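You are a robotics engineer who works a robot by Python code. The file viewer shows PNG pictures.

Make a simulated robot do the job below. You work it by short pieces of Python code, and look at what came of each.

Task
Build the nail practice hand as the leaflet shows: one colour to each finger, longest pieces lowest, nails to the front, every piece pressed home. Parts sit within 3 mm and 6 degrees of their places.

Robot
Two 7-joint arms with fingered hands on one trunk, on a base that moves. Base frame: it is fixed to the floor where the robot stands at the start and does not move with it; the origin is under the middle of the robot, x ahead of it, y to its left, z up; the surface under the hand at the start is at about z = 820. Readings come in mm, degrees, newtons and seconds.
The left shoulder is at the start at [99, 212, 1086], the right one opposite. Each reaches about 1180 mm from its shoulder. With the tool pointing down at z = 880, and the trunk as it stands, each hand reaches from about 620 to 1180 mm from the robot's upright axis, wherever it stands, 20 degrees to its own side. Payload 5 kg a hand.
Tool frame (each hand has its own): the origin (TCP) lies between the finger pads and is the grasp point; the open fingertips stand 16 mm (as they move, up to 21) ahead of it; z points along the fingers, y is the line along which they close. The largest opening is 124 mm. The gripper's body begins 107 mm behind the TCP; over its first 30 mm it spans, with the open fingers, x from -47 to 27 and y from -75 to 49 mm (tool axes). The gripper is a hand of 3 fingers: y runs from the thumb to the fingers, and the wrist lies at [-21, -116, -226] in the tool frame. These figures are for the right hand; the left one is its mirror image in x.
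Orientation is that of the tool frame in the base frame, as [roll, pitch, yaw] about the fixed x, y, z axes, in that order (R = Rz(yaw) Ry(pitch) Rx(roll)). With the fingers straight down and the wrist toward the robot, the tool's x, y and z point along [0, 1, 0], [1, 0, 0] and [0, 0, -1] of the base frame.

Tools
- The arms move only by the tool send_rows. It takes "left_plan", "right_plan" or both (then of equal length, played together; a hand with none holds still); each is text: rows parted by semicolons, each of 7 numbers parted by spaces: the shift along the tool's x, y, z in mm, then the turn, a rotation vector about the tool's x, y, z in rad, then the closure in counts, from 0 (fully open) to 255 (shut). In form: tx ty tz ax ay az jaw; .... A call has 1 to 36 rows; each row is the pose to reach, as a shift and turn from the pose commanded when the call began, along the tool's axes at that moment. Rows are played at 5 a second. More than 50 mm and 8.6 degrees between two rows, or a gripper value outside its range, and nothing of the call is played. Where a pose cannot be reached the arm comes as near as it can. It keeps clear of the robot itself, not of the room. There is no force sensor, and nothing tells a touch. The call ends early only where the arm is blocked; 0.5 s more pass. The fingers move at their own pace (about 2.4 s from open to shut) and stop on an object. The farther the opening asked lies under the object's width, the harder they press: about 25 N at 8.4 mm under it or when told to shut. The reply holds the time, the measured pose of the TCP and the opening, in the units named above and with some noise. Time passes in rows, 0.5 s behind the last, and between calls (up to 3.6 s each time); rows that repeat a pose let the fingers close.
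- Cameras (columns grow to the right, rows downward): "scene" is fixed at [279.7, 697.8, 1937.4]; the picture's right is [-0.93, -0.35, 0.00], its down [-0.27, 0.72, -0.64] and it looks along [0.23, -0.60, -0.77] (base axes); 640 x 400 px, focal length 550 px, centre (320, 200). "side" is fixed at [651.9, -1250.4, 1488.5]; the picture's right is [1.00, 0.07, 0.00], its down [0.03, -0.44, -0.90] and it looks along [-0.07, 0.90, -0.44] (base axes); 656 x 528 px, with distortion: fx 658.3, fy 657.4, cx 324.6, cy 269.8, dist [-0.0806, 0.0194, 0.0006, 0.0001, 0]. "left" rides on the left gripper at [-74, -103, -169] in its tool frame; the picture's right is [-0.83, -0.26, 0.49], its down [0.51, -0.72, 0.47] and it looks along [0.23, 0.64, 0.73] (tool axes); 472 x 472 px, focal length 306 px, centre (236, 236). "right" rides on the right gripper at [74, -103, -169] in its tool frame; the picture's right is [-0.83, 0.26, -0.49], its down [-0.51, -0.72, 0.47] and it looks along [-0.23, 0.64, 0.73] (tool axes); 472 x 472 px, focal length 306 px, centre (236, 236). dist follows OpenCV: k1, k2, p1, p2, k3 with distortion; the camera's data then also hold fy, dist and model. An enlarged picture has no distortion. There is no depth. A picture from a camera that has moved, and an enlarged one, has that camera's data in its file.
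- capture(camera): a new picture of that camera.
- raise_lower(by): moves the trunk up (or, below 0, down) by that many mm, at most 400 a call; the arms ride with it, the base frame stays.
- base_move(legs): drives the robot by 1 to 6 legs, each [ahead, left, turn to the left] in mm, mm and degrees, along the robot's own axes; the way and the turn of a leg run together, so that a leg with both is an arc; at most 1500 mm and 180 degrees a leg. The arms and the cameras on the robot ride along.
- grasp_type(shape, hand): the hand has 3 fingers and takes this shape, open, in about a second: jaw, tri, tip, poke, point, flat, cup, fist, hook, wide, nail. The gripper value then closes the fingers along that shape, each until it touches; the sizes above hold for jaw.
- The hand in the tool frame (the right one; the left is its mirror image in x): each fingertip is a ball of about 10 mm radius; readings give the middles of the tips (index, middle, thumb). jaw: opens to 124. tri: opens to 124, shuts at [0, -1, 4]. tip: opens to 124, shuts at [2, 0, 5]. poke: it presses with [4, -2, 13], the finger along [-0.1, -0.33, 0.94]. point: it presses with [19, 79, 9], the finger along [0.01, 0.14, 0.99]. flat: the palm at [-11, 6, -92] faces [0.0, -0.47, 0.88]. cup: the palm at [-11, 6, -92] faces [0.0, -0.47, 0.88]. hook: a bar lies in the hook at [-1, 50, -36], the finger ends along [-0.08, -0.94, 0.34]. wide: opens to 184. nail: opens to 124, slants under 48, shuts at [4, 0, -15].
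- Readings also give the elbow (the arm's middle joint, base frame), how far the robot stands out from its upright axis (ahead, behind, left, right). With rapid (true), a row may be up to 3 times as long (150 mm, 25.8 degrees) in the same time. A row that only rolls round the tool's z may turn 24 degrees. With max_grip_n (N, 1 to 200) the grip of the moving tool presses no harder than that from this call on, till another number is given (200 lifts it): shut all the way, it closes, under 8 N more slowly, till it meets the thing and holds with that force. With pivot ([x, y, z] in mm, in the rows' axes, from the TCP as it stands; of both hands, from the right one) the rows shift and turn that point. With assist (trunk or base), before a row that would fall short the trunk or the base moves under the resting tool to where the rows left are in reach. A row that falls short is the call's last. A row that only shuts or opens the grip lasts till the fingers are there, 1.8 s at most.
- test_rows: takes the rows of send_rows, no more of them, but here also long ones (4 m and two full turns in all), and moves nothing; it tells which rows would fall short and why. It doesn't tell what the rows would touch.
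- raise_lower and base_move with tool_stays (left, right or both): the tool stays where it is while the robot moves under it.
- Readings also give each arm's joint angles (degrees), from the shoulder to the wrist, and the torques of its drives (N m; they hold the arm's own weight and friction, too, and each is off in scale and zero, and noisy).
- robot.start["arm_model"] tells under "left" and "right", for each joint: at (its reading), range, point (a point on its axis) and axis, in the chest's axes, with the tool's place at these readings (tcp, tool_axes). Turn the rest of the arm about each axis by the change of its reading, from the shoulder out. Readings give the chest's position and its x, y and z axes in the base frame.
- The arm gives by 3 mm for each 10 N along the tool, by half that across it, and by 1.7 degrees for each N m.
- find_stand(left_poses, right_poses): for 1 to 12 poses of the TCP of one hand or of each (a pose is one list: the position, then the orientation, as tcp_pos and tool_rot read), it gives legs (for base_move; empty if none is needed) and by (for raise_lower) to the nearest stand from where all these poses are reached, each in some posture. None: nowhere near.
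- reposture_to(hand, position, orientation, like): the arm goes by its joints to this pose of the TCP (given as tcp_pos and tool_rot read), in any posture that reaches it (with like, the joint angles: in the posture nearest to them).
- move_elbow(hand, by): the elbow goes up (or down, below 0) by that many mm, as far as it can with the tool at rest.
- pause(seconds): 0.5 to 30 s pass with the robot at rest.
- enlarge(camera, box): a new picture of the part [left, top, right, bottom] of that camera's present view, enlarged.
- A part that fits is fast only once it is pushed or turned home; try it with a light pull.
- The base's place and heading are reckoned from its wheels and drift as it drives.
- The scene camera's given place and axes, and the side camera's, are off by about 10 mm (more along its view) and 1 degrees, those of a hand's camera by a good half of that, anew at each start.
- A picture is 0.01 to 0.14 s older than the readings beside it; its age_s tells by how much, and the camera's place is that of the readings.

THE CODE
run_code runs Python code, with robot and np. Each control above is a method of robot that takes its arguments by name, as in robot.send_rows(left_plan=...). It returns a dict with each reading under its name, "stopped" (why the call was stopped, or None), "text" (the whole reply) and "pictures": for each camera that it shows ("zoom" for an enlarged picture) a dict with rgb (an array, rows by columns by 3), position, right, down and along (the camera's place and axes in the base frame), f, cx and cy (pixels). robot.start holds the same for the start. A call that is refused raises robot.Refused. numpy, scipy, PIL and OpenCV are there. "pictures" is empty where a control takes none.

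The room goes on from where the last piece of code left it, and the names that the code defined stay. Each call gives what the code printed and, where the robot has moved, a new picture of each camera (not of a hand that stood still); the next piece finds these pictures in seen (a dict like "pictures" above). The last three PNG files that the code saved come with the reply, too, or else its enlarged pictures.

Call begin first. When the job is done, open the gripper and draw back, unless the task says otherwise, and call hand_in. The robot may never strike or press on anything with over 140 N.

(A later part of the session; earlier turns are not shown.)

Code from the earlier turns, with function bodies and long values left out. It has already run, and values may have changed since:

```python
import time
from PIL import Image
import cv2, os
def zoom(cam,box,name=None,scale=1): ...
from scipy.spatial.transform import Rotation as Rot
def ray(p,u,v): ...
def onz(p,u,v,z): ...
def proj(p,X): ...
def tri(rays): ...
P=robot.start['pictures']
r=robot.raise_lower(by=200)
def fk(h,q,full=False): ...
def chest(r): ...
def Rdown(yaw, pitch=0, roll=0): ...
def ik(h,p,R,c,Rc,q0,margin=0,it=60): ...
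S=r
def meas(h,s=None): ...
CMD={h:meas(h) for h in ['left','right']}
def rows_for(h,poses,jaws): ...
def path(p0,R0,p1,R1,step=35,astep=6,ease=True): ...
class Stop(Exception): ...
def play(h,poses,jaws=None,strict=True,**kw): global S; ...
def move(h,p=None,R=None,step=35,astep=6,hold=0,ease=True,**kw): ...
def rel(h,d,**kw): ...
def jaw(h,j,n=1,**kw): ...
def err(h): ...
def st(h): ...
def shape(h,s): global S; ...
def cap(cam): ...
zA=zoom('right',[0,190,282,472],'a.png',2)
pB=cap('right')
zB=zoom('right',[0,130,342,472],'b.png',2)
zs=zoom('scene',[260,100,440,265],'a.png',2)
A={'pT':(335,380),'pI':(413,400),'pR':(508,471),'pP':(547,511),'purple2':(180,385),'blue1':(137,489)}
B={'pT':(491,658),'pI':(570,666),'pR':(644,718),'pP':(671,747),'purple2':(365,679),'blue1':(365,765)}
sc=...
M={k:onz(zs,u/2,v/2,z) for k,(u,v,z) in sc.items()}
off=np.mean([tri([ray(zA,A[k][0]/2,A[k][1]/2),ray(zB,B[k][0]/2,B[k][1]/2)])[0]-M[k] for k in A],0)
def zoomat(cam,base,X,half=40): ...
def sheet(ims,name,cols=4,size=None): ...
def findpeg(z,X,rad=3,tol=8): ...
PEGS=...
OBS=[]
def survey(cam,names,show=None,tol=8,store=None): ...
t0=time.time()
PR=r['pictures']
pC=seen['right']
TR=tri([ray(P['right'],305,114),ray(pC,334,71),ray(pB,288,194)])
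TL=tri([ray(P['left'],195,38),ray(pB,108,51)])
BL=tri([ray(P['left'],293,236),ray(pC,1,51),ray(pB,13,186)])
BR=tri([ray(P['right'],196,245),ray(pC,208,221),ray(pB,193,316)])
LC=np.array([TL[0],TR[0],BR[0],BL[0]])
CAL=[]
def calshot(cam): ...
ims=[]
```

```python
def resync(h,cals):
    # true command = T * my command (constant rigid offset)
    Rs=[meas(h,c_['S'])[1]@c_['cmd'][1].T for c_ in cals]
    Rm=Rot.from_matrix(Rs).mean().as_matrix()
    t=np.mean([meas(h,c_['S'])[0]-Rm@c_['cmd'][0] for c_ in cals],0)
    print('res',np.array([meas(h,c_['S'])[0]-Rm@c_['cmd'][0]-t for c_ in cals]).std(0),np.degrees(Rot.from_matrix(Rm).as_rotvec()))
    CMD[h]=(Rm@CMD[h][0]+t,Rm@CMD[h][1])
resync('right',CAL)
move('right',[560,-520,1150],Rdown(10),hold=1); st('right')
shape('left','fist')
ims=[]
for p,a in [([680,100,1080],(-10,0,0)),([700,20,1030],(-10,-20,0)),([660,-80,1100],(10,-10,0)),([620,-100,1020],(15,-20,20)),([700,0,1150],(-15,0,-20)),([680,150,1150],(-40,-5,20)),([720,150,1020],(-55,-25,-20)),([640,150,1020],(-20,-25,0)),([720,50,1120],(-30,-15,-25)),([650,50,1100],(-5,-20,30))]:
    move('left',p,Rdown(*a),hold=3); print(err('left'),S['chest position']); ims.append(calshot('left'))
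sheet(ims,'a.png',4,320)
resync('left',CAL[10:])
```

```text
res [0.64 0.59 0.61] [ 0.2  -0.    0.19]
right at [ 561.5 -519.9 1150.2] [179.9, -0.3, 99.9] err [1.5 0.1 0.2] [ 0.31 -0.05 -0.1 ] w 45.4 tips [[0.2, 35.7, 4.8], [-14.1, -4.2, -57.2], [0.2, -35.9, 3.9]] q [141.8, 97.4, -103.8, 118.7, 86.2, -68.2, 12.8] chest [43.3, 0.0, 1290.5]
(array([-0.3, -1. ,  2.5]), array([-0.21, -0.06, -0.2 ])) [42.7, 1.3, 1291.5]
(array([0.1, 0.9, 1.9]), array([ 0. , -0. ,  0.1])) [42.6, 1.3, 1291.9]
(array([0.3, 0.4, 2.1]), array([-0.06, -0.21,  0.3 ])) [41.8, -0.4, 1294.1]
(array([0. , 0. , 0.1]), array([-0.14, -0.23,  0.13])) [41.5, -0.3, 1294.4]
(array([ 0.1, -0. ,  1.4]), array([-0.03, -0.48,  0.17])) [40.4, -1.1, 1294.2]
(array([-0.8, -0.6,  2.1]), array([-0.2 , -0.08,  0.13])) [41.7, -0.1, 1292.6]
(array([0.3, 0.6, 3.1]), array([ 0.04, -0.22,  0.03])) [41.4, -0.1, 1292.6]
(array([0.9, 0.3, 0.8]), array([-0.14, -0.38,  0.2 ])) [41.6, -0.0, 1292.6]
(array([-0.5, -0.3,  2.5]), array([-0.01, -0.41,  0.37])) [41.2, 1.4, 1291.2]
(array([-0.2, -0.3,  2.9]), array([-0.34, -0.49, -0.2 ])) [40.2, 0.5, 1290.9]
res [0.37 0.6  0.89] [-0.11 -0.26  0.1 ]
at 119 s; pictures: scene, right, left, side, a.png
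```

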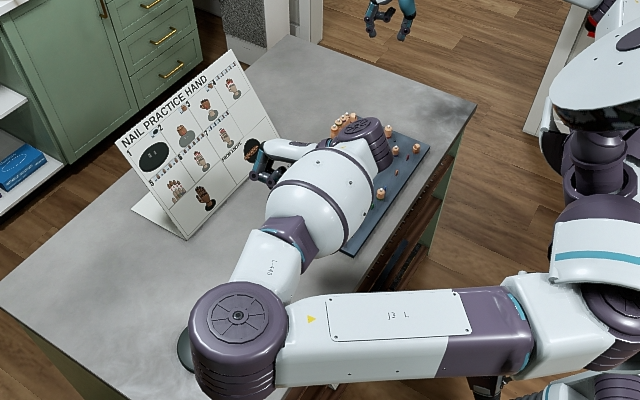

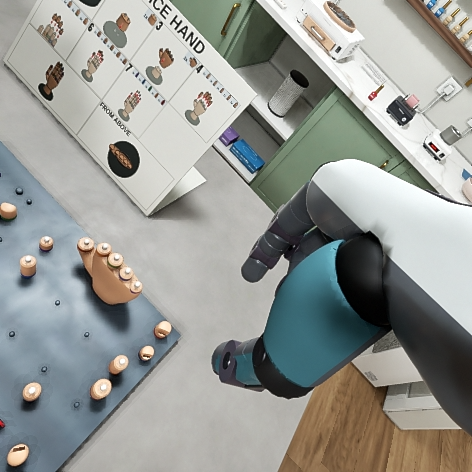

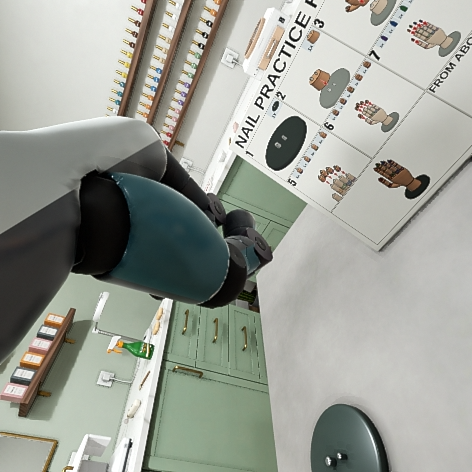

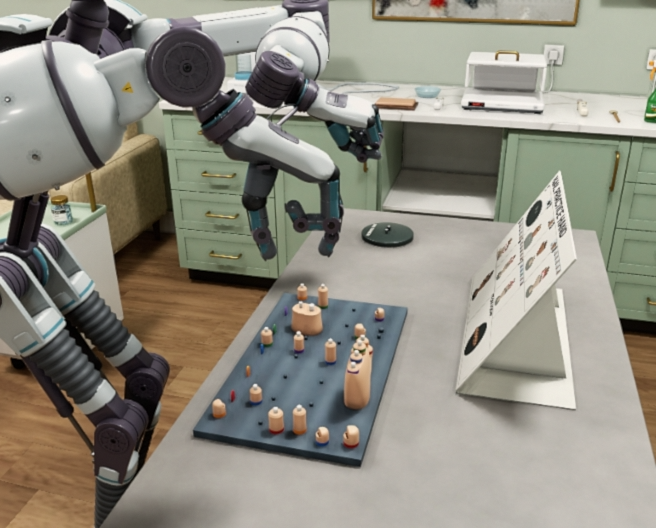

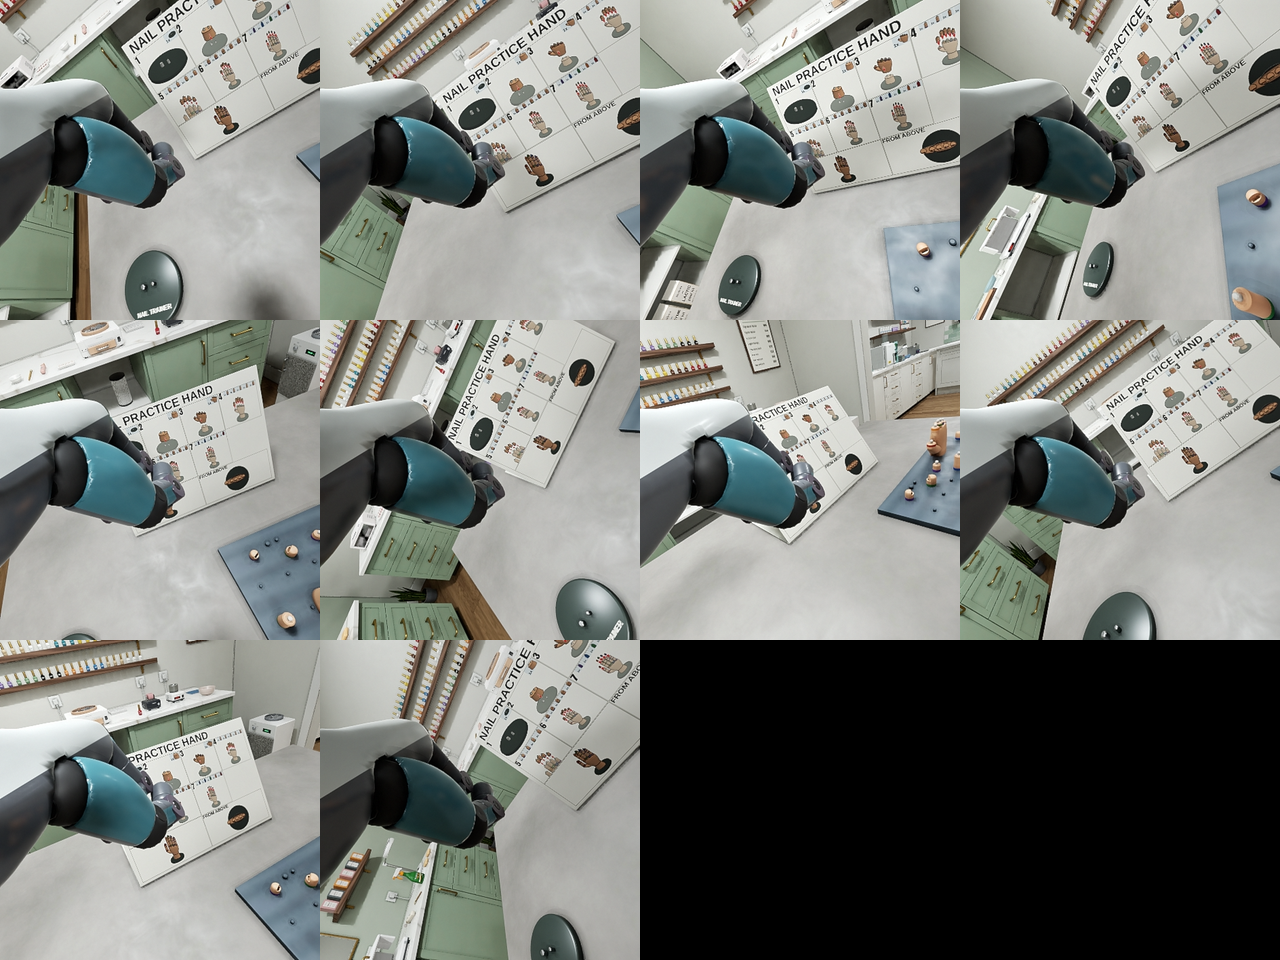

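```python
o=LC.mean(0); ex=(LC[1]+LC[2]-LC[0]-LC[3]); ex/=np.linalg.norm(ex); ey=(LC[2]+LC[3]-LC[0]-LC[1]); ey-=ex*(ey@ex); ey/=np.linalg.norm(ey); ez=np.cross(ex,ey)
RES=0.4; GW,GH=1120,840
gx,gy=np.meshgrid((np.arange(GW)+.5-GW/2)*RES,(np.arange(GH)+.5-GH/2)*RES)
GX=o+gx[...,None]*ex+gy[...,None]*ey
def rectify(cal):
    out=np.zeros((GH,GW),np.float32); w=np.zeros((GH,GW),np.float32)
    for t in cal['tiles']:
        uv=proj(t,GX).astype(np.float32)-0.5
        g=cv2.cvtColor(t['rgb'],cv2.COLOR_RGB2GRAY).astype(np.float32); H,W=g.shape
        a=cv2.remap(g,uv[...,0],uv[...,1],cv2.INTER_CUBIC); m=(uv[...,0]>2)&(uv[...,0]<W-3)&(uv[...,1]>2)&(uv[...,1]<H-3)
        out+=a*m; w+=m
    return np.clip(out/np.maximum(w,1),0,255).astype(np.uint8),w>0
REC=[rectify(c_) for c_ in CAL]
ref,refm=REC[1]
sift=cv2.SIFT_create(); kr,dr=sift.detectAndCompute(ref,refm.astype(np.uint8))
inner=np.zeros_like(ref); inner[50:-50,60:-60]=1
feat=cv2.goodFeaturesToTrack(cv2.GaussianBlur(ref,(0,0),1.5),300,0.03,22,mask=inner*cv2.erode(refm.astype(np.uint8),np.ones((41,41))),blockSize=11)[:,0].round().astype(int)
def track(i):
    im,m=REC[i]; k,d=sift.detectAndCompute(im,m.astype(np.uint8))
    ms=[a for a,b in cv2.BFMatcher().knnMatch(dr,d,k=2) if a.distance<0.75*b.distance]
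    Hm,inl=cv2.findHomography(np.float32([kr[a.queryIdx].pt for a in ms]),np.float32([k[a.trainIdx].pt for a in ms]),cv2.RANSAC,2)
    w=cv2.warpPerspective(im,Hm,(GW,GH),flags=cv2.INTER_CUBIC|cv2.WARP_INVERSE_MAP); w=cv2.GaussianBlur(w.astype(np.float32),(0,0),1.2); rb=cv2.GaussianBlur(ref.astype(np.float32),(0,0),1.2)
    out=[]
    for j,(x,y) in enumerate(feat):
        res=cv2.matchTemplate(w[y-18:y+19,x-18:x+19],rb[y-15:y+16,x-15:x+16],cv2.TM_CCOEFF_NORMED); _,mv,_,(a,b)=cv2.minMaxLoc(res)
        if mv<0.95 or not(0<a<6 and 0<b<6): continue
        dx=(res[b,a-1]-res[b,a+1])/(2*(res[b,a-1]-2*res[b,a]+res[b,a+1])); dy=(res[b-1,a]-res[b+1,a])/(2*(res[b-1,a]-2*res[b,a]+res[b+1,a]))
        q=cv2.perspectiveTransform(np.float32([[[x+a-3+dx,y+b-3+dy]]]),Hm)[0,0]
        X=o+(q[0]+.5-GW/2)*RES*ex+(q[1]+.5-GH/2)*RES*ey
        out.append((j,*proj(CAL[i]['base'],X)))
    return np.array(out)
TRK=[track(i) for i in range(len(CAL))]
print([len(t) for t in TRK],len(feat))
Image.fromarray(ref).save('a.png')
for c_ in CAL[:3]:
    t=c_['tiles'][0]; print(t['f'],t['cx'],t['cy'],t['position'],t['along'],c_['base']['position'],c_['base']['along'],c_['base']['f'])
```

```text
[164, 211, 187, 185, 167, 194, 190, 155, 177, 127, 141, 185, 190, 162, 143, 194, 135, 198, 137, 139] 211
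834.2 605.7 643.9 [ 497.7 -260.2 1220.9] [ 0.64 -0.23 -0.73] [ 497.7 -260.2 1220.9] [ 0.64 -0.23 -0.73] 305.8
834.2 643.9 643.9 [ 520.5 -153.6 1155.2] [ 0.8  -0.37 -0.47] [ 520.5 -153.6 1155.2] [ 0.8  -0.37 -0.47] 305.8
988.5 763.0 763.0 [ 574.9  -18.1 1252. ] [ 0.49 -0.62 -0.61] [ 574.9  -18.1 1252. ] [ 0.49 -0.62 -0.61] 305.8
at 119 s; pictures: a.png
```

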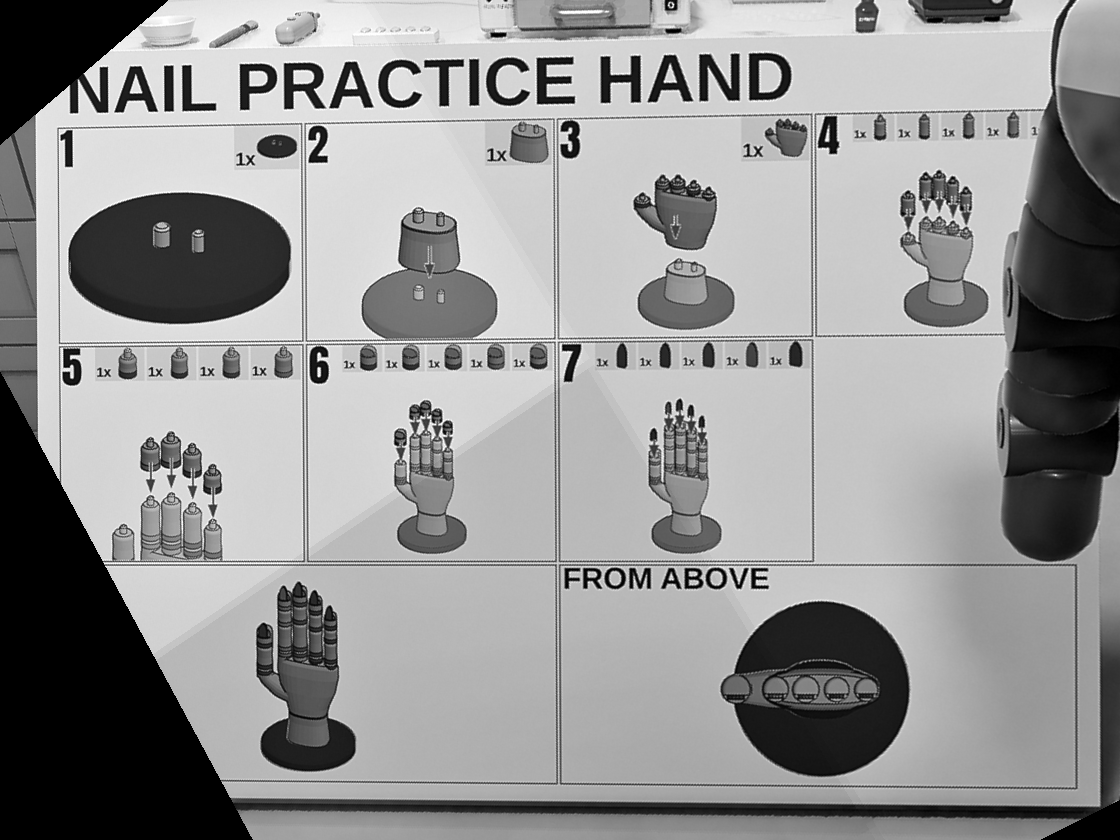

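```python
from scipy.sparse import lil_matrix
def camR(p):
    R=np.array([p['right'],p['down'],p['along']],float).T; u,_,vt=np.linalg.svd(R); return u@vt
NV=len(CAL); NF=len(feat)
C0=[(np.array(c_['base']['position'],float),camR(c_['base'])) for c_ in CAL]
F0=np.c_[(feat[:,0]+.5-GW/2)*RES,(feat[:,1]+.5-GH/2)*RES]
# camera position in the tool frame (nominal), for the lever arm of the reading's noise
def unpack(x): return x[:12].reshape(2,6),x[12:14],x[14:17],x[17:17+6*NV].reshape(NV,6),x[17+6*NV:].reshape(NF,2)
def campose(i,m,dv):
    p,R=C0[i]; h=CAL[i]['cam']; k=0 if h=='right' else 1
    p=p+R@m[k,:3]; R=R@Rot.from_rotvec(np.radians(m[k,3:])).as_matrix()
    tcp=np.array(CAL[i]['S'][h+'_tcp_pos']); D=Rot.from_rotvec(np.radians(dv[i,3:])).as_matrix()
    return tcp+dv[i,:3]+D@(p-tcp),D@R,k
def resid(x,sp=0.5,sa=0.1):
    m,df,pl,dv,F=unpack(x); F=F0+F
    X=o+F[:,:1]*ex+F[:,1:]*ey+(pl[0]+pl[1]*F[:,:1]/100+pl[2]*F[:,1:]/100)*ez
    out=[]
    for i in range(NV):
        p,R,k=campose(i,m,dv); t=TRK[i]; d=(X[t[:,0].astype(int)]-p)@R
        out.append(((236+(305.8+df[k])*d[:,:2]/d[:,2:]-t[:,1:])/0.1).ravel())
    out.append((dv/[sp,sp,sp,sa,sa,sa]).ravel()); out.append(df/1.0)
    return np.concatenate(out)
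N=17+6*NV+2*NF; x0=np.zeros(N); nr=len(resid(x0))
def jac(x):
    r0=resid(x); J=np.zeros((nr,N)); e=1e-4
    for j in range(17+6*NV):
        y=x.copy(); y[j]+=e; J[:,j]=(resid(y)-r0)/e
    rowf=np.concatenate([np.repeat(t[:,0].astype(int),2) for t in TRK])
    for a in range(2):
        y=x.copy(); y[17+6*NV+a::2]+=e; d=(resid(y)-r0)/e
        J[np.arange(len(rowf)),17+6*NV+2*rowf+a]=d[:len(rowf)]
    return J,r0
x=x0
for it in range(6):
    J,r0=jac(x); w=np.ones(nr); nobs=nr-6*NV-2
    if it>1: w[:nobs]=1/np.sqrt(1+(r0[:nobs]/1.5)**2)
    Jw=J*w[:,None]; x=x-np.linalg.solve(Jw.T@Jw+1e-6*np.eye(N),Jw.T@(r0*w)); print(np.sqrt(np.mean(r0[:nobs]**2))*0.1)
m,df,pl,dv,F=unpack(x); print(m,df,pl); print(dv); print(dv.std(0)); print(np.sqrt(np.diag(np.linalg.inv(Jw.T@Jw+1e-6*np.eye(N))))[:17])
print('cmd - true:'); 
for i,c_ in enumerate(CAL): print(meas(c_['cam'],c_['S'])[0]+dv[i,:3]-c_['cmd'][0], meas(c_['cam'],c_['S'])[0]-c_['cmd'][0])
```

```text
4.354274287825561
0.14826665756831162
0.013530112990125362
0.013615260155155007
0.013630927049257805
0.013632437547524896
[[-1.6  -8.67 -7.68 -0.05 -0.17 -0.15]
 [ 0.9   9.81  1.63  0.29 -0.46  0.44]] [0.02 0.08] [-14.49  -4.42   0.22]
[[-0.5   0.19  0.35 -0.03  0.02 -0.01]
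 [-0.24 -0.77  0.52 -0.04  0.05  0.06]
 [-0.47  0.21 -0.6   0.11 -0.02 -0.06]
 [ 0.32 -0.19  0.1  -0.03 -0.04 -0.  ]
 [ 0.94  0.33  0.09 -0.    0.02  0.02]
 [ 0.65  0.26 -0.15 -0.07 -0.03 -0.02]
 [ 0.1   0.38  0.12  0.06 -0.01  0.08]
 [-0.94 -0.82 -0.23 -0.01  0.02 -0.07]
 [-0.51 -0.2  -0.18  0.04 -0.02 -0.  ]
 [ 0.55  0.59 -0.54 -0.05 -0.04  0.07]
 [-1.07  0.31 -0.11 -0.02  0.08 -0.01]
 [-1.43 -0.21 -0.78  0.05  0.05 -0.09]
 [ 1.02 -0.28  0.03 -0.03 -0.05  0.03]
 [ 0.13  0.59  0.32 -0.05 -0.01 -0.04]
 [ 1.42 -0.07  0.66 -0.04 -0.08  0.15]
 [ 0.53  0.3   0.32  0.04 -0.06  0.04]
 [ 0.2  -0.39  0.49  0.   -0.01 -0.08]
 [ 0.41 -0.37 -0.83 -0.   -0.03 -0.03]
 [-0.5  -0.09  0.16  0.11 -0.01  0.  ]
 [-0.59  0.23  0.26 -0.03 -0.    0.04]]
[0.73 0.39 0.42 0.05 0.04 0.06]
[0.45 0.56 0.63 0.05 0.06 0.05 0.46 0.56 0.63 0.06 0.06 0.05 0.13 0.13 0.32 0.09 0.08]
cmd - true:
[ 2.1  -3.41  1.45] [ 2.6 -3.6  1.1]
[ 1.26 -3.47  1.82] [ 1.5 -2.7  1.3]
[ 0.23 -3.09  0.7 ] [ 0.7 -3.3  1.3]
[ 2.62 -3.09  1.6 ] [ 2.3 -2.9  1.5]
[ 2.94 -2.27  2.69] [ 2.  -2.6  2.6]
[ 3.05 -1.94  0.75] [ 2.4 -2.2  0.9]
[ 3.1  -1.62  1.22] [ 3.  -2.   1.1]
[ 0.26 -3.82  0.17] [ 1.2 -3.   0.4]
[ 1.49 -2.2   2.32] [ 2.  -2.   2.5]
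[ 2.55 -1.41 -0.04] [ 2.  -2.   0.5]
[-1.37 -0.69  2.39] [-0.3 -1.   2.5]
[-1.33  0.69  1.12] [0.1 0.9 1.9]
[1.32 0.12 2.13] [0.3 0.4 2.1]
[0.13 0.59 0.42] [0.  0.  0.1]
[ 1.52 -0.07  2.06] [ 0.1 -0.   1.4]
[-0.27 -0.3   2.42] [-0.8 -0.6  2.1]
[0.5  0.21 3.59] [0.3 0.6 3.1]
[ 1.31 -0.07 -0.03] [0.9 0.3 0.8]
[-1.   -0.39  2.66] [-0.5 -0.3  2.5]
[-0.79 -0.07  3.16] [-0.2 -0.3  2.9]
at 119 s; pictures: none, as the robot has not moved
```

```python
MOUNT={'right':m[0].copy(),'left':m[1].copy()}
FIXED={}
XL=o+(F0+F)[:,:1]*ex+(F0+F)[:,1:]*ey+(pl[0]+pl[1]*(F0+F)[:,:1]/100+pl[2]*(F0+F)[:,1:]/100)*ez
def fix(p,cam):
    q=dict(p); q['cam']=cam
    if cam in MOUNT:
        R=camR(p); q['position']=np.array(p['position'])+R@MOUNT[cam][:3]; R=R@Rot.from_rotvec(np.radians(MOUNT[cam][3:])).as_matrix()
        q['right'],q['down'],q['along']=R.T
        q['tool']=(q['position']-R@CAMT[cam][1].T@CAMT[cam][0],R@CAMT[cam][1].T) if cam in CAMT else None
    elif cam in FIXED:
        R=camR(p); q['position']=np.array(p['position'])+R@FIXED[cam][:3]; R=R@Rot.from_rotvec(np.radians(FIXED[cam][3:])).as_matrix()
        q['right'],q['down'],q['along']=R.T
    return q
CAMT={}
tmp={}
for h in ['right','left']:
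    ts=[];Rs=[]
    for c_ in CAL:
        if c_['cam']==h:
            q=fix(c_['base'],h); p,R=meas(h,c_['S']); ts.append(R.T@(q['position']-p)); Rs.append(R.T@camR(q))
    tmp[h]=(np.mean(ts,0),Rot.from_matrix(Rs).mean().as_matrix()); print(h,tmp[h],np.std(ts,0))
CAMT=tmp
def cap(cam): return fix(robot.capture(camera=cam)['pictures'][cam],cam)
def zoom(cam,box,name=None,scale=1):
    p=fix(robot.enlarge(camera=cam,box=[int(b) for b in box])['pictures']['zoom'],cam)
    if name:
        im=Image.fromarray(p['rgb'])
        if scale!=1: im=im.resize((int(im.width*scale),int(im.height*scale)),Image.LANCZOS)
        im.save(name)
    return p
def virt(h,p,R):
    Rc_=R@CAMT[h][1]; return dict(position=np.array(p)+R@CAMT[h][0],right=Rc_[:,0],down=Rc_[:,1],along=Rc_[:,2],f=305.8,cx=236,cy=236)
def lookpose(h,target,dist,az,el,pix,Rpref):
    # camera at dist from the target, seen from azimuth az and elevation el; target at pixel pix; tool turned as near to Rpref as can be
    a,e=np.radians([az,el]); d=-np.array([np.cos(e)*np.cos(a),np.cos(e)*np.sin(a),np.sin(e)])
    v=CAMT[h][1]@np.array([(pix[0]-236)/305.8,(pix[1]-236)/305.8,1]); v/=np.linalg.norm(v)
    w=Rpref@v; ax=np.cross(w,d); R=Rot.from_rotvec(ax/np.linalg.norm(ax)*np.arccos(w@d)).as_matrix()@Rpref
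    return np.array(target)-d*dist-R@CAMT[h][0],R
def handpts(p,R,h):
    s=1 if h=='right' else -1
    pts=[[0,0,15],[0,-70,0],[0,70,0],[-21*s,-116,-226],[74*s,-103,-169],[0,0,-100]]
    return np.array([p+R@np.array(a) for a in pts])
p,R=lookpose('left',[560,-150,850],380,100,22,(370,130),Rdown(-65,-15,0)); print(p,Rot.from_matrix(R).as_euler('xyz',degrees=True)); print(handpts(p,R,'left'))
c,Rc=chest(S); print(ik('left',p,R,c,Rc,S['left_joint angles'],3))
```

```text
right (array([  81.07, -103.16, -178.65]), array([[-0.83, -0.51, -0.23],
       [ 0.27, -0.72,  0.64],
       [-0.49,  0.47,  0.73]])) [1.11 1.1  0.54]
left (array([ -69.25, -110.06, -163.21]), array([[-0.82,  0.51,  0.24],
       [-0.26, -0.72,  0.65],
       [ 0.5 ,  0.47,  0.73]])) [0.76 0.94 1.33]
[632.67  82.32 880.62] [158.11   1.1   27.03]
[[ 634.98   77.22  866.7 ]
 [ 602.71  139.95  854.53]
 [ 662.64   24.69  906.71]
 [ 567.01  264.23 1046.66]
 [ 496.72  190.98 1000.44]
 [ 617.32  116.33  973.4 ]]
(array([ 117.34,   53.4 , -127.2 ,  113.75,   35.19,    0.8 ,   43.41]), 0)
at 119 s; pictures: none, as the robot has not moved
```

```python
def tc(pic,s,h):
    p,R=meas(h,s); return R.T@(np.array(pic['position'])-p),np.degrees(Rot.from_matrix(R.T@camR(pic)).as_rotvec())
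for i,c_ in enumerate(CAL): print(tc(c_['base'],c_['S'],c_['cam']),c_['base']['age_s'])
move('left',[660,250,1080],Rdown(-40,-15,0),hold=1); st('left'); print(S['pictures'].keys())
for i in range(4):
    pic=robot.capture(camera='left')['pictures']['left']; print(pic['position'],tc(pic,S,'left'))
    S=robot.pause(seconds=0.5); print(S['time_s'],S['left_tcp_pos'],S['left_tool_rot'],S['left_joint angles'],S['chest position'])
```

```text
(array([  74.65, -104.05, -169.78]), array([-31.87,  48.83, 144.16])) 0.028
(array([  74.63, -104.18, -169.2 ]), array([-31.92,  48.82, 144.29])) 0.028
(array([  73.99, -103.37, -170.76]), array([-31.93,  48.76, 144.12])) 0.034
(array([  72.46, -104.38, -169.44]), array([-31.69,  48.85, 144.22])) 0.044
(array([  73.11, -105.63, -169.24]), array([-31.87,  48.89, 144.26])) 0.027
(array([  73.03, -105.28, -169.37]), array([-31.65,  49.05, 144.25])) 0.027
(array([  74.61, -103.94, -170.4 ]), array([-31.83,  48.65, 144.27])) 0.027
(array([  74.45, -101.34, -170.03]), array([-31.75,  48.86, 144.17])) 0.037
(array([  73.63, -104.28, -169.03]), array([-31.86,  48.7 , 144.03])) 0.027
(array([  71.11, -104.33, -170.08]), array([-31.68,  48.78, 144.19])) 0.027
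(array([ -73.67, -103.2 , -168.82]), array([ -31.89,  -48.89, -144.2 ])) 0.029
(array([ -73.73, -102.36, -169.96]), array([ -31.87,  -49.03, -144.4 ])) 0.029
(array([ -73.02, -104.15, -170.21]), array([ -31.78,  -48.59, -144.21])) 0.029
(array([ -73.15, -103.4 , -171.43]), array([ -31.9 ,  -48.83, -144.2 ])) 0.029
(array([ -73.93, -105.95, -168.36]), array([ -31.79,  -48.76, -144.13])) 0.029
(array([ -74.68, -104.25, -169.37]), array([ -31.95,  -48.84, -144.17])) 0.028
(array([ -75.35, -104.31, -167.14]), array([ -31.94,  -48.96, -144.17])) 0.028
(array([ -74.48, -103.04, -171.7 ]), array([ -31.68,  -48.67, -144.33])) 0.015
(array([ -72.72, -104.07, -168.52]), array([ -31.61,  -48.9 , -144.24])) 0.028
(array([ -73.78, -103.09, -169.19]), array([ -31.83,  -48.62, -144.17])) 0.028
left at [ 659.2  251.5 1080.3] [164.8, 0.1, 50.0] err [-0.8  1.5  0.3] [-0.21 -0.09  0.  ] w 0.0 tips [[-7.5, -6.0, -69.4], [14.4, -8.9, -70.0], [-26.7, 20.1, -23.4]] q [117.1, 75.9, -97.8, 121.7, 81.4, -34.7, 9.9] chest [40.5, 1.0, 1296.9]
dict_keys([])
[ 502.   286.7 1216.8] (array([ -74.32, -102.29, -169.11]), array([ -31.65,  -48.84, -144.13]))
121.5 [659.2, 251.2, 1080.1] [164.9, 0.2, 50.0] [117.2, 75.9, -97.8, 121.7, 81.4, -34.8, 10.1] [40.6, 0.9, 1296.9]
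[ 502.2  286.2 1216.8] (array([ -74.58, -102.29, -168.92]), array([ -31.78,  -48.84, -144.11]))
122.0 [659.2, 251.0, 1080.2] [164.9, 0.2, 50.0] [117.2, 75.9, -97.8, 121.7, 81.3, -34.8, 10.1] [40.6, 0.8, 1296.9]
[ 501.8  285.2 1217.4] (array([ -75.45, -101.96, -169.35]), array([ -31.85,  -48.82, -144.18]))
122.5 [659.2, 251.0, 1080.2] [164.9, 0.2, 50.0] [117.2, 75.9, -97.8, 121.7, 81.3, -34.8, 10.1] [40.6, 0.8, 1296.9]
[ 501.8  285.2 1217.4] (array([ -75.45, -101.96, -169.35]), array([ -31.85,  -48.82, -144.18]))
123.0 [659.2, 251.0, 1080.2] [164.9, 0.2, 50.0] [117.2, 75.9, -97.8, 121.7, 81.3, -34.8, 10.1] [40.6, 0.8, 1296.9]
at 123 s; pictures: scene, left, side
```

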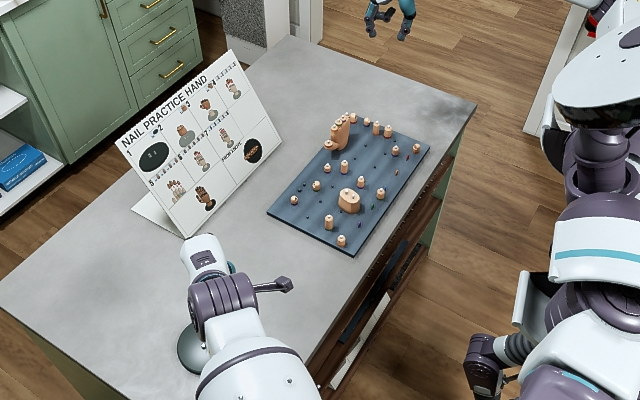

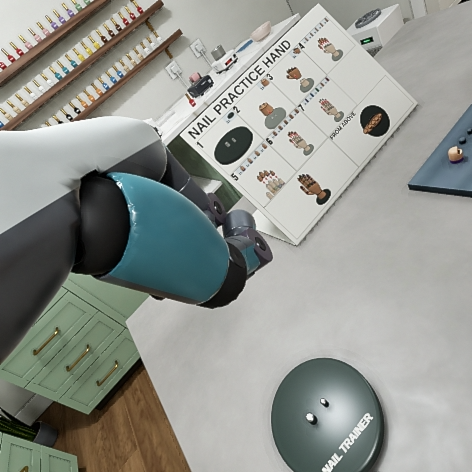

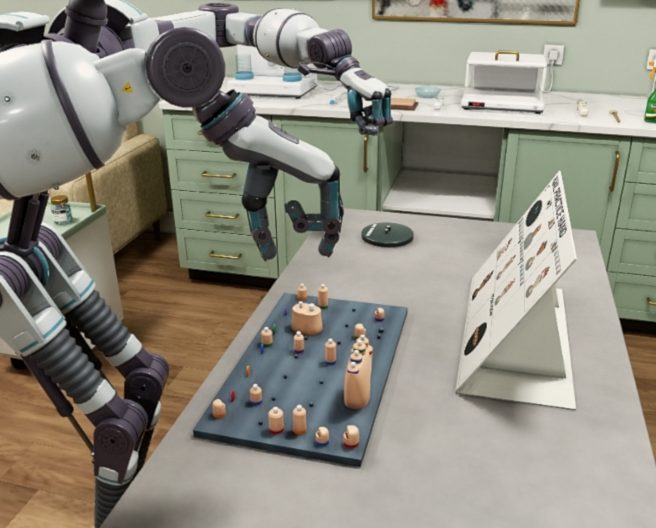

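```python
# better estimate of the camera in the tool frame: nominal mount (mirror-symmetric) plus fitted error
tn=np.mean([tc(c_['base'],c_['S'],c_['cam'])[0]*([1,1,1] if c_['cam']=='right' else [-1,1,1]) for c_ in CAL],0); print(tn)
tn=np.array([73.8,-103.4,-169.3])
for h in ['right','left']:
    Rn=Rot.from_rotvec(np.radians([tc(c_['base'],c_['S'],c_['cam'])[1] for c_ in CAL if c_['cam']==h])).mean().as_matrix()
    CAMT[h]=(tn*([1,1,1] if h=='right' else [-1,1,1])+Rn@MOUNT[h][:3],Rn@Rot.from_rotvec(np.radians(MOUNT[h][3:])).as_matrix()); print(CAMT[h][0])
p,R=lookpose('left',[560,-170,860],380,95,22,(370,130),Rdown(-65,-15,0))
move('left',p+[0,0,100],R); move('left',p,R,hold=3); st('left')
b=cap('left')
def upright(z,X,w,h,res=0.08,up=(0,0,1)):
    # a picture turned upright round point X, res mm per px at X's distance
    d=np.array(X)-z['position']; D=np.linalg.norm(d); d/=D; rt=np.cross(d,up); rt/=np.linalg.norm(rt); dn=np.cross(d,rt)
    W,H=int(w/res),int(h/res); q=dict(position=z['position'],right=rt,down=dn,along=d,f=D/res,cx=W/2,cy=H/2,cam=z.get('cam'),tool=z.get('tool'))
    Kq=np.array([[q['f'],0,W/2-.5],[0,q['f'],H/2-.5],[0,0,1]]); Kz=np.array([[z['f'],0,z['cx']-.5],[0,z.get('fy',z['f']),z['cy']-.5],[0,0,1]])
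    Hm=Kz@camR(z).T@np.array([rt,dn,d]).T@np.linalg.inv(Kq)
    q['rgb']=cv2.warpPerspective(z['rgb'],Hm,(W,H),flags=cv2.INTER_CUBIC|cv2.WARP_INVERSE_MAP); return q
ims=[]
for k in ['green1','orange2','purple3','purpleN','green3','wB']:
    X=M[k]+[0,0,-8 if k[-1] in '12' else 5]; z=zoomat('left',b,X,45); ims.append(upright(z,X,60,70,0.14)['rgb'])
sheet(ims,'a.png',3)
```

```text
[  73.71 -103.93 -169.6 ]
[  81.31 -102.48 -178.22]
[ -69.2  -109.68 -163.04]
left at [648.7  56.6 888.3] [158.6, 3.0, 22.8] err [-1.55 -0.24  1.52] [-0.1  -0.05 -0.05] w 0.0 tips [[-7.5, -6.0, -69.4], [14.4, -8.9, -70.0], [-26.7, 20.1, -23.4]] q [96.3, 54.6, -98.0, 109.5, 105.0, -17.9, -32.9] chest [41.2, -0.7, 1293.0]
at 127 s; pictures: scene, left, side, a.png
```

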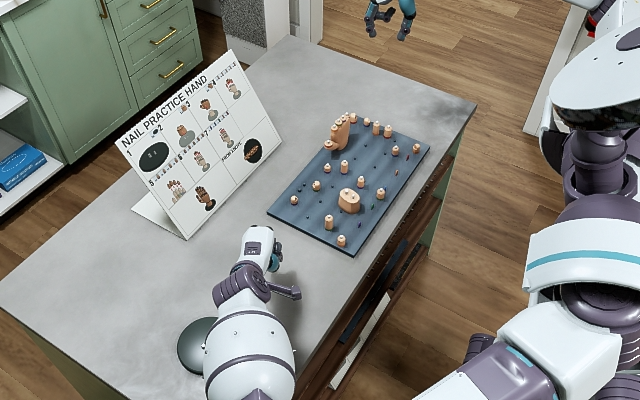

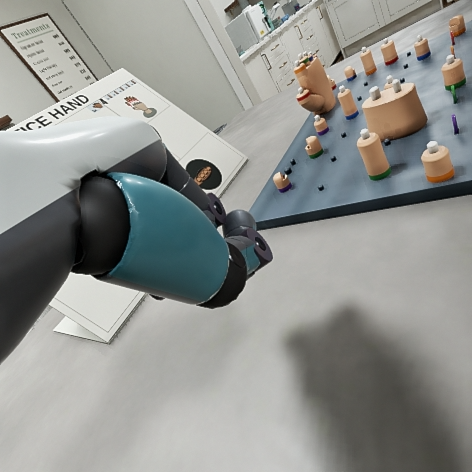

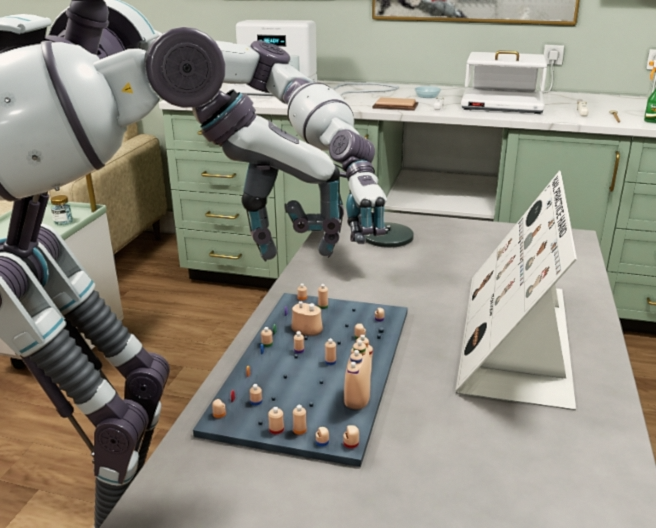

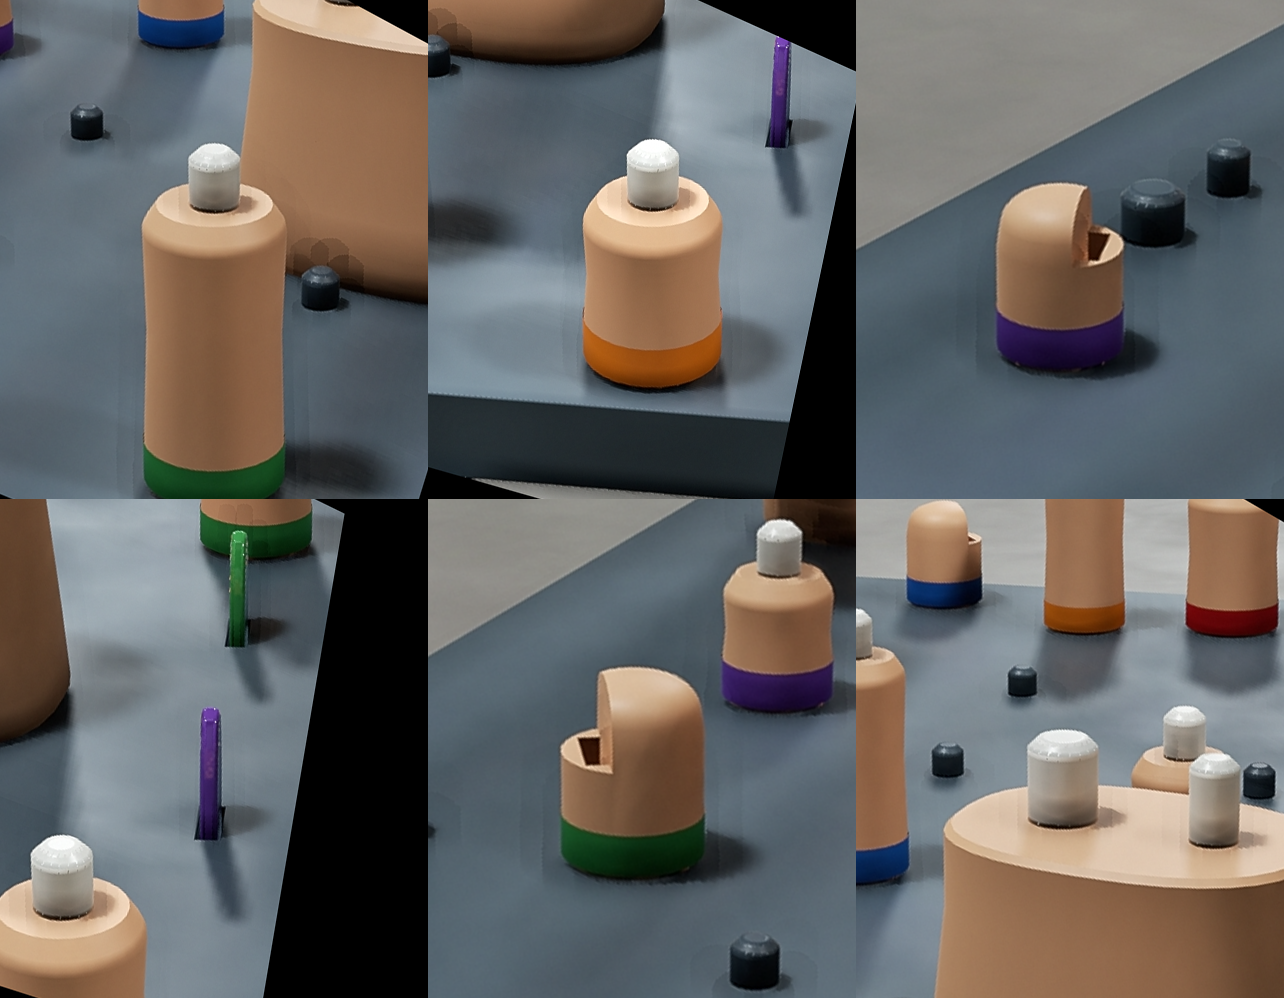

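```python
src=r'''
from scipy.ndimage import map_coordinates, gaussian_filter1d
def classify(c,cls):
    c=np.asarray(c,float); mx=c.max(-1); mn=c.min(-1); s=(mx-mn)/(mx+4); r,g,b=c[...,0],c[...,1],c[...,2]
    h=np.degrees(np.arctan2(np.sqrt(3)*(g-b),2*r-g-b))%360
    def hd(h0): return np.abs((h-h0+180)%360-180)
    if cls=='skin': return (hd(24)<16)&(s>0.14)&(s<0.68)&(mx>45)
    if cls=='white': return (s<0.3)&(mx>70)&((hd(30)<45)|(s<0.08))
    if cls=='orange': return (hd(25)<18)&(s>0.68)
    if cls=='red': return (hd(355)<18)&(s>0.5)
    if cls=='green': return (hd(125)<30)&(s>0.35)
    if cls=='blue': return (hd(218)<18)&(s>0.52)
    if cls=='purple': return (hd(272)<25)&(s>0.4)
    if cls=='dark': return mx<110
    return np.ones(r.shape,bool)
class Rev:
    """surface of revolution about z; prof(shape)-> rows (r,z) from the bottom up; cls per segment; marks: (vertex index, class below, class above)"""
    def __init__(s,prof,cls,marks=(),off=None,keep=None): s.prof=prof; s.cls=cls; s.marks=marks; s.off=off or (lambda sh:np.zeros(3)); s.keep=keep
    def inside(s,sh,X):
        P=np.array(s.prof(sh),float); Y=X-s.off(sh); z=Y[...,2]
        return (z>P[0,1])&(z<P[-1,1])&(np.hypot(Y[...,0],Y[...,1])<np.interp(z,P[:,1],P[:,0])-0.12)
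    def samples(s,sh,C,ds=0.7):
        P=np.array(s.prof(sh),float); C=C-s.off(sh); rho=np.hypot(C[0],C[1]); tc=np.arctan2(C[1],C[0]); out=[]
        T=np.diff(P,axis=0); Ls=np.linalg.norm(T,axis=1); Nn=np.c_[T[:,1],-T[:,0]]/Ls[:,None]
        for i in range(len(T)):
            if s.cls[i] is None: continue
            n=max(1,int(Ls[i]/ds)); nr,nz=Nn[i]
            if abs(nr)<1e-6: continue
            for f in (np.arange(n)+.5)/n:
                r,z=P[i]+f*T[i]; c=(nr*r-nz*(C[2]-z))/(nr*rho)
                if abs(c)<1:
                    for sg in(1,-1):
                        th=tc+sg*np.arccos(c); out.append((i+f,th,nr*np.cos(th),nr*np.sin(th),nz,s.cls[i],None))
        NN=np.vstack([[0,-1],Nn,[0,1]])
        for i in range(len(P)):
            r,z=P[i]; cl=s.cls[min(i,len(T)-1)] if i<len(T) else s.cls[-1]
            if r<0.3: continue
            th=tc+np.linspace(-np.pi,np.pi,max(12,int(2*np.pi*r/ds)),endpoint=False)
            a=rho*np.cos(th-tc)-r; bq=C[2]-z
            d0=NN[i,0]*a+NN[i,1]*bq; d1=NN[i+1,0]*a+NN[i+1,1]*bq
            convex=NN[i,0]*NN[i+1,1]-NN[i,1]*NN[i+1,0]>0
            mk=[q for q in s.marks if q[0]==i]
            for t,x0,x1 in zip(th,d0,d1):
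                if x0*x1<0 and convex and cl is not None:
                    n=NN[i]*abs(x1)+NN[i+1]*abs(x0); n=n/np.linalg.norm(n); out.append((i,t,n[0]*np.cos(t),n[0]*np.sin(t),n[1],cl,None))
                elif mk and min(x0,x1)/np.hypot(rho,bq)>0.15:
                    out.append((i,t,0,0,1,mk[0][1],('mark',mk[0][2])))
        if not out: return None
        par=np.array([q[:2] for q in out]); N=np.array([q[2:5] for q in out],float); cl=[q[5] for q in out]; ex_=[q[6] for q in out]
        Tn=np.array([[-np.sin(q[1]),np.cos(q[1]),0] if q[6] else [0,0,0] for q in out],float)
        if s.keep is not None:
            k=s.keep(sh,s.points(sh,par)); par,N,Tn=par[k],N[k],Tn[k]; cl=[c for c,b in zip(cl,k) if b]; ex_=[c for c,b in zip(ex_,k) if b]
            if len(par)==0: return None
        return par,N,Tn,cl,ex_
    def points(s,sh,par):
        P=np.array(s.prof(sh),float); i=np.arange(len(P)); r=np.interp(par[:,0],i,P[:,0]); z=np.interp(par[:,0],i,P[:,1])
        return np.c_[r*np.cos(par[:,1]),r*np.sin(par[:,1]),z]+s.off(sh)
class Obj:
    def __init__(s,name,comps,p,R=None,sh=None): s.name=name; s.comps=comps; s.p=np.array(p,float); s.R=np.eye(3) if R is None else np.array(R); s.sh=dict(sh or {})
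    def copy(s): return Obj(s.name,s.comps,s.p,s.R,s.sh)
    def contour(s,z,ds=0.7):
        C=s.R.T@(z['position']-s.p); out=[]
        for ci,c in enumerate(s.comps):
            q=c.samples(s.sh,C,ds)
            if q is None: continue
            par,N,Tn,cl,ex_=q; X=c.points(s.sh,par); d=C-X; d/=np.linalg.norm(d,axis=1)[:,None]
            Y=X[:,None]+d[:,None]*np.arange(0.6,60,0.6)[None,:,None]; hid=np.zeros(len(X),bool)
            for c2 in s.comps: hid|=c2.inside(s.sh,Y).any(1)
            W=X@s.R.T+s.p; uv=proj(z,W); ism=np.linalg.norm(Tn,axis=1)>0
            tt=np.where(ism[:,None],Tn,np.cross(N,d)); t2=proj(z,W+0.1*tt@s.R.T)-uv; n2=np.c_[t2[:,1],-t2[:,0]]; n2/=np.linalg.norm(n2,axis=1)[:,None]+1e-12
            n2*=np.sign(((proj(z,W+0.1*N@s.R.T)-uv)*n2).sum(1))[:,None]
            k=~hid
            out.append(dict(ci=ci,par=par[k],uv=uv[k],n=n2[k],cls=np.array(cl,object)[k],outc=np.array([e[1] if e else None for e in ex_],object)[k]))
        return [q for q in out if len(q['uv'])]
def pxmm(z,X): return z['f']/((np.array(X)-z['position'])@z['along'])
def prep(z):
    if '_im' not in z: z['_im']=cv2.GaussianBlur(z['rgb'].astype(np.float32),(0,0),0.9)
    return z['_im']
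def profiles(z,uv,n,W):
    im=prep(z); t=np.arange(-W,W+0.01,0.5,dtype=np.float32); xy=(uv[:,None]+n[:,None]*t[None,:,None]-0.5).astype(np.float32)
    return t,cv2.remap(im,xy[...,0],xy[...,1],cv2.INTER_LINEAR,borderMode=cv2.BORDER_REPLICATE),(xy[...,0]>1)&(xy[...,0]<im.shape[1]-2)&(xy[...,1]>1)&(xy[...,1]<im.shape[0]-2)
def escore(z,q,W,uv=None):
    t,pr,ok=profiles(z,q['uv'] if uv is None else uv,q['n'],W+3)
    g=np.zeros(pr.shape[:2]); g[:,2:-2]=np.linalg.norm(pr[:,4:]-pr[:,:-4],axis=2)
    good=np.ones(g.shape,bool)
    for c in set(q['cls']):
        k=q['cls']==c; good[k]=np.roll(classify(pr[k],c),5,1)
        if c not in('white','any','dark'): good[k]&=~np.roll(classify(pr[k],c),-5,1)
    for c in set(q['outc']):
        if c: k=q['outc']==c; good[k]&=np.roll(classify(pr[k],c),-5,1)
    good&=ok; good[:,:6]=False; good[:,-6:]=False
    return t,g,good
def coarse(z,ob,rng=5):
    qs=ob.contour(z,1.0)
    if not qs: return np.zeros(2),0
    s=pxmm(z,ob.p+ob.R@[0,0,10]); im=prep(z); W=int(rng*s); st_=max(1,int(s*0.25)); g=np.arange(-W,W+1,st_); D=np.stack(np.meshgrid(g,g),-1).reshape(-1,2)
    sc=np.zeros(len(D)); tot=0; e=max(2.0,s*0.3)
    for q in qs:
        for c in set(q['cls']):
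            k=q['cls']==c; pts=q['uv'][k][None]+D[:,None]-0.5; n=q['n'][k][None]
            a=(pts-e*n).astype(np.float32); b=(pts+e*n).astype(np.float32)
            A=cv2.remap(im,a[...,0],a[...,1],cv2.INTER_LINEAR,borderMode=cv2.BORDER_REPLICATE); B=cv2.remap(im,b[...,0],b[...,1],cv2.INTER_LINEAR,borderMode=cv2.BORDER_REPLICATE)
            v=np.minimum(np.linalg.norm(A-B,axis=2)/30,1)*classify(A,c)
            if c not in('white','any','dark'): v=v*~classify(B,c)
            sc+=v.sum(1); tot+=k.sum()
    i=np.argmax(sc*(1-0.1*(np.linalg.norm(D,axis=1)/max(W,1))**2)); return D[i].astype(float),sc[i]/tot
def edges(z,ob,Wmm,shift=(0,0),gmin=14):
    s=pxmm(z,ob.p+ob.R@[0,0,10]); W=max(2.0,Wmm*s); out=[]
    for q in ob.contour(z):
        uv=q['uv']+shift; t,g,good=escore(z,q,W,uv)
        pk=np.zeros(g.shape,bool); pk[:,1:-1]=(g[:,1:-1]>=g[:,:-2])&(g[:,1:-1]>g[:,2:])
        sc=np.minimum(g,80)*(good&pk&(g>gmin))*np.exp(-0.5*(t/(0.7*W))**2); i=sc.argmax(1); j=np.arange(len(i)); k=sc[j,i]>0; i=np.clip(i,1,len(t)-2)
        den=g[j,i-1]-2*g[j,i]+g[j,i+1]; tt=t[i]+0.5*np.clip(0.5*(g[j,i-1]-g[j,i+1])/np.where(den==0,1,den),-1,1)
        if k.any(): out.append(dict(ci=q['ci'],par=q['par'][k],n=q['n'][k],u=(uv+q['n']*tt[:,None])[k],s=s))
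    return out
def camcorr(z,dv,piv):
    if dv is None: return z
    q=dict(z); D=Rot.from_rotvec(np.radians(dv[3:])).as_matrix(); q['position']=piv+dv[:3]+D@(z['position']-piv)
    for a in('right','down','along'): q[a]=D@z[a]
    return q
def fit(pairs,free,vprior=None,rng=4,Ws=(0.9,0.6,0.4,0.3),verbose=False,prior=None,sig=0.08):
    """pairs: (picture,obj); free: {obj name: list of 'x','y','z','rx','ry','rz' or shape keys}; vprior: {view id:(mm,deg)}; pictures get corrected in place"""
    obs={ob.name:ob for _,ob in pairs}; vprior=vprior or {}; prior=prior or {}
    idx={}; n=0
    for nm in obs:
        for k in free.get(nm,[]): idx[nm,k]=n; n+=1
    vid={}
    for v in vprior: vid[v]=n; n+=6
    piv={}
    for z,ob in pairs:
        if z.get('view') in vid and z['view'] not in piv: piv[z['view']]=z['position']+200*z['along'] if z.get('cam') in('left','right') else z['position'].copy()
    tot=np.zeros(n); sg=np.zeros(n)
    for (nm,k),i in idx.items(): sg[i]=prior.get(nm,{}).get(k,30.0)
    for v,i in vid.items(): sg[i:i+3]=vprior[v][0]; sg[i+3:i+6]=vprior[v][1]
    def apply(ob,x):
        o2=ob.copy(); rv=np.zeros(3)
        for k in free.get(ob.name,[]):
            d=x[idx[ob.name,k]]
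            if k in('x','y','z'): o2.p['xyz'.index(k)]+=d
            elif k in('rx','ry','rz'): rv['xyz'.index(k[1])]=d
            else: o2.sh[k]+=d
        o2.R=Rot.from_rotvec(np.radians(rv)).as_matrix()@o2.R; return o2
    def res(z,ob,E,x):
        o2=apply(ob,x); v=z.get('view'); z2=camcorr(z,x[vid[v]:vid[v]+6],piv[v]) if v in vid else z
        return np.concatenate([((proj(z2,o2.comps[e['ci']].points(o2.sh,e['par'])@o2.R.T+o2.p)-e['u'])*e['n']).sum(1)/e['s'] for e in E])
    info={}
    for it,W in enumerate(Ws):
        Js=[];rs=[];who=[]
        for pi,(z,ob) in enumerate(pairs):
            sh_=np.zeros(2)
            if it==0 and rng:
                sh_,sc=coarse(z,ob,rng); info[pi]=dict(score=sc,shift=sh_/pxmm(z,ob.p))
            if rng and info[pi]['score']<0.12: continue
            E=edges(z,ob,W,sh_)
            if not E: continue
            x=np.zeros(n); r0=res(z,ob,E,x); J=np.zeros((len(r0),n)); v=z.get('view')
            cols=[idx[ob.name,k] for k in free.get(ob.name,[])]+(list(range(vid[v],vid[v]+6)) if v in vid else [])
            for c in cols:
                x=np.zeros(n); x[c]=1e-3; J[:,c]=(res(z,ob,E,x)-r0)/1e-3
            Js.append(J); rs.append(r0); who.append(np.full(len(r0),pi))
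        if not Js: print('fit: no edges'); return None
        J=np.vstack(Js); r=np.concatenate(rs); who=np.concatenate(who); w=np.ones(len(r)); x=np.zeros(n)
        for k in range(8):
            Hh=(J*w[:,None]).T@J/(sig**2*8)+np.diag(1/sg**2); x=-np.linalg.solve(Hh,(J*w[:,None]).T@r/(sig**2*8)+tot/sg**2) if n else x
            rr=r+J@x; c=max(0.12,0.6*W*0.7**k); w=1/(1+(rr/c)**2)**2
        tot+=x
        for nm,ob in obs.items():
            o2=apply(ob,x); ob.p,ob.R,ob.sh=o2.p,o2.R,o2.sh
        done=set()
        for z,ob in pairs:
            v=z.get('view')
            if v in vid and id(z) not in done: z.update(camcorr(z,x[vid[v]:vid[v]+6],piv[v])); done.add(id(z))
    sd=np.sqrt(np.diag(np.linalg.inv(Hh))) if n else []
    for pi in range(len(pairs)):
        k=(who==pi); info.setdefault(pi,{}).update(n=int((k&(np.abs(rr)<0.2)).sum()),nall=int(k.sum()),rms=float(np.sqrt(np.mean(np.minimum(rr[k]**2,0.09)))) if k.any() else 9)
    if verbose:
        for pi,(z,ob) in enumerate(pairs): i=info[pi]; print('  ',z.get('cam'),ob.name,'score %.2f'%i.get('score',-1),'n',i['n'],'/',i['nall'],'rms %.3f'%i['rms'])
    return dict(info=info,sd={k:sd[i] for k,i in idx.items()},dv={v:tot[i:i+6] for v,i in vid.items()},piv=piv)
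def overlay(z,obs,X=None,w=50,h=70,res=0.14,label=None,draw=True):
    if not isinstance(obs,list): obs=[obs]
    if X is None: X=obs[0].p+obs[0].R@[0,0,obs[0].sh.get('H',10)/2]
    q=upright(z,X,w,h,res); im=q['rgb'].copy()
    for ob in obs if draw else []:
        for c in ob.contour(q,1.0):
            for u in c['uv']: cv2.circle(im,(int((u[0]-.5)*16),int((u[1]-.5)*16)),14,(0,255,255),-1,cv2.LINE_AA,4)
    cv2.putText(im,label or (str(z.get('cam'))+' '+(obs[0].name if obs else '')),(4,14),0,0.5,(255,255,0),1); return im
def pegc(r=3.5,h=9,ch=1.5,off=None,cls='white',marks=()):
    return Rev(lambda s:[(s.get('rp',r),0),(s.get('rp',r),s.get('hp',h)-s.get('ch',ch)),(s.get('rp',r)-s.get('ch',ch),s.get('hp',h))],[cls,cls],off=off,marks=marks)
def finger(name,p,R,H):
    col=name[:-1]
    body=Rev(lambda s:[(s['R']-s['cb'],0),(s['R'],s['cb']),(s['R'],s['hb']),(s['R']*s['wa'],s['hb']+(s['H']-s['hb'])*0.42),(s['R'],s['H']-s['t1']),(s['R']-s['t3'],s['H']-s['t1']*0.45),(s['R']-s['t2'],s['H'])],[col,col,'skin','skin','skin','skin'],marks=[(2,col,'skin')])
    return Obj(name,[body,pegc(off=lambda s:np.array([0,0,s['H']]))],p,None,dict(R=R,H=H,cb=1.0,hb=6.0,wa=0.95,t1=4.0,t2=2.2,t3=0.6,rp=3.5,hp=9.0,ch=1.5))
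'''
open('lib.py','w').write(src); exec(src)
VIEWN=[0]
def shots(cam,Xs,half=40):
    b=cap(cam); VIEWN[0]+=1; out=[]
    for X in Xs:
        u,v=proj(b,X)
        if not(5<u<b['rgb'].shape[1]-5 and 5<v<b['rgb'].shape[0]-5): out.append(None); continue
        z=zoomat(cam,b,X,half); z['view']=VIEWN[0]; out.append(z)
    return out
o1=finger('green1',[560,-122,832],10,42); o2=finger('orange2',[515.6,-88,832],9.6,25)
z1,z2=shots('left',[o1.p+[0,0,25],o2.p+[0,0,15]],50)
sheet([overlay(z1,o1,h=80),overlay(z2,o2,h=80)],'a.png')
```

```text
at 127 s; pictures: a.png
```

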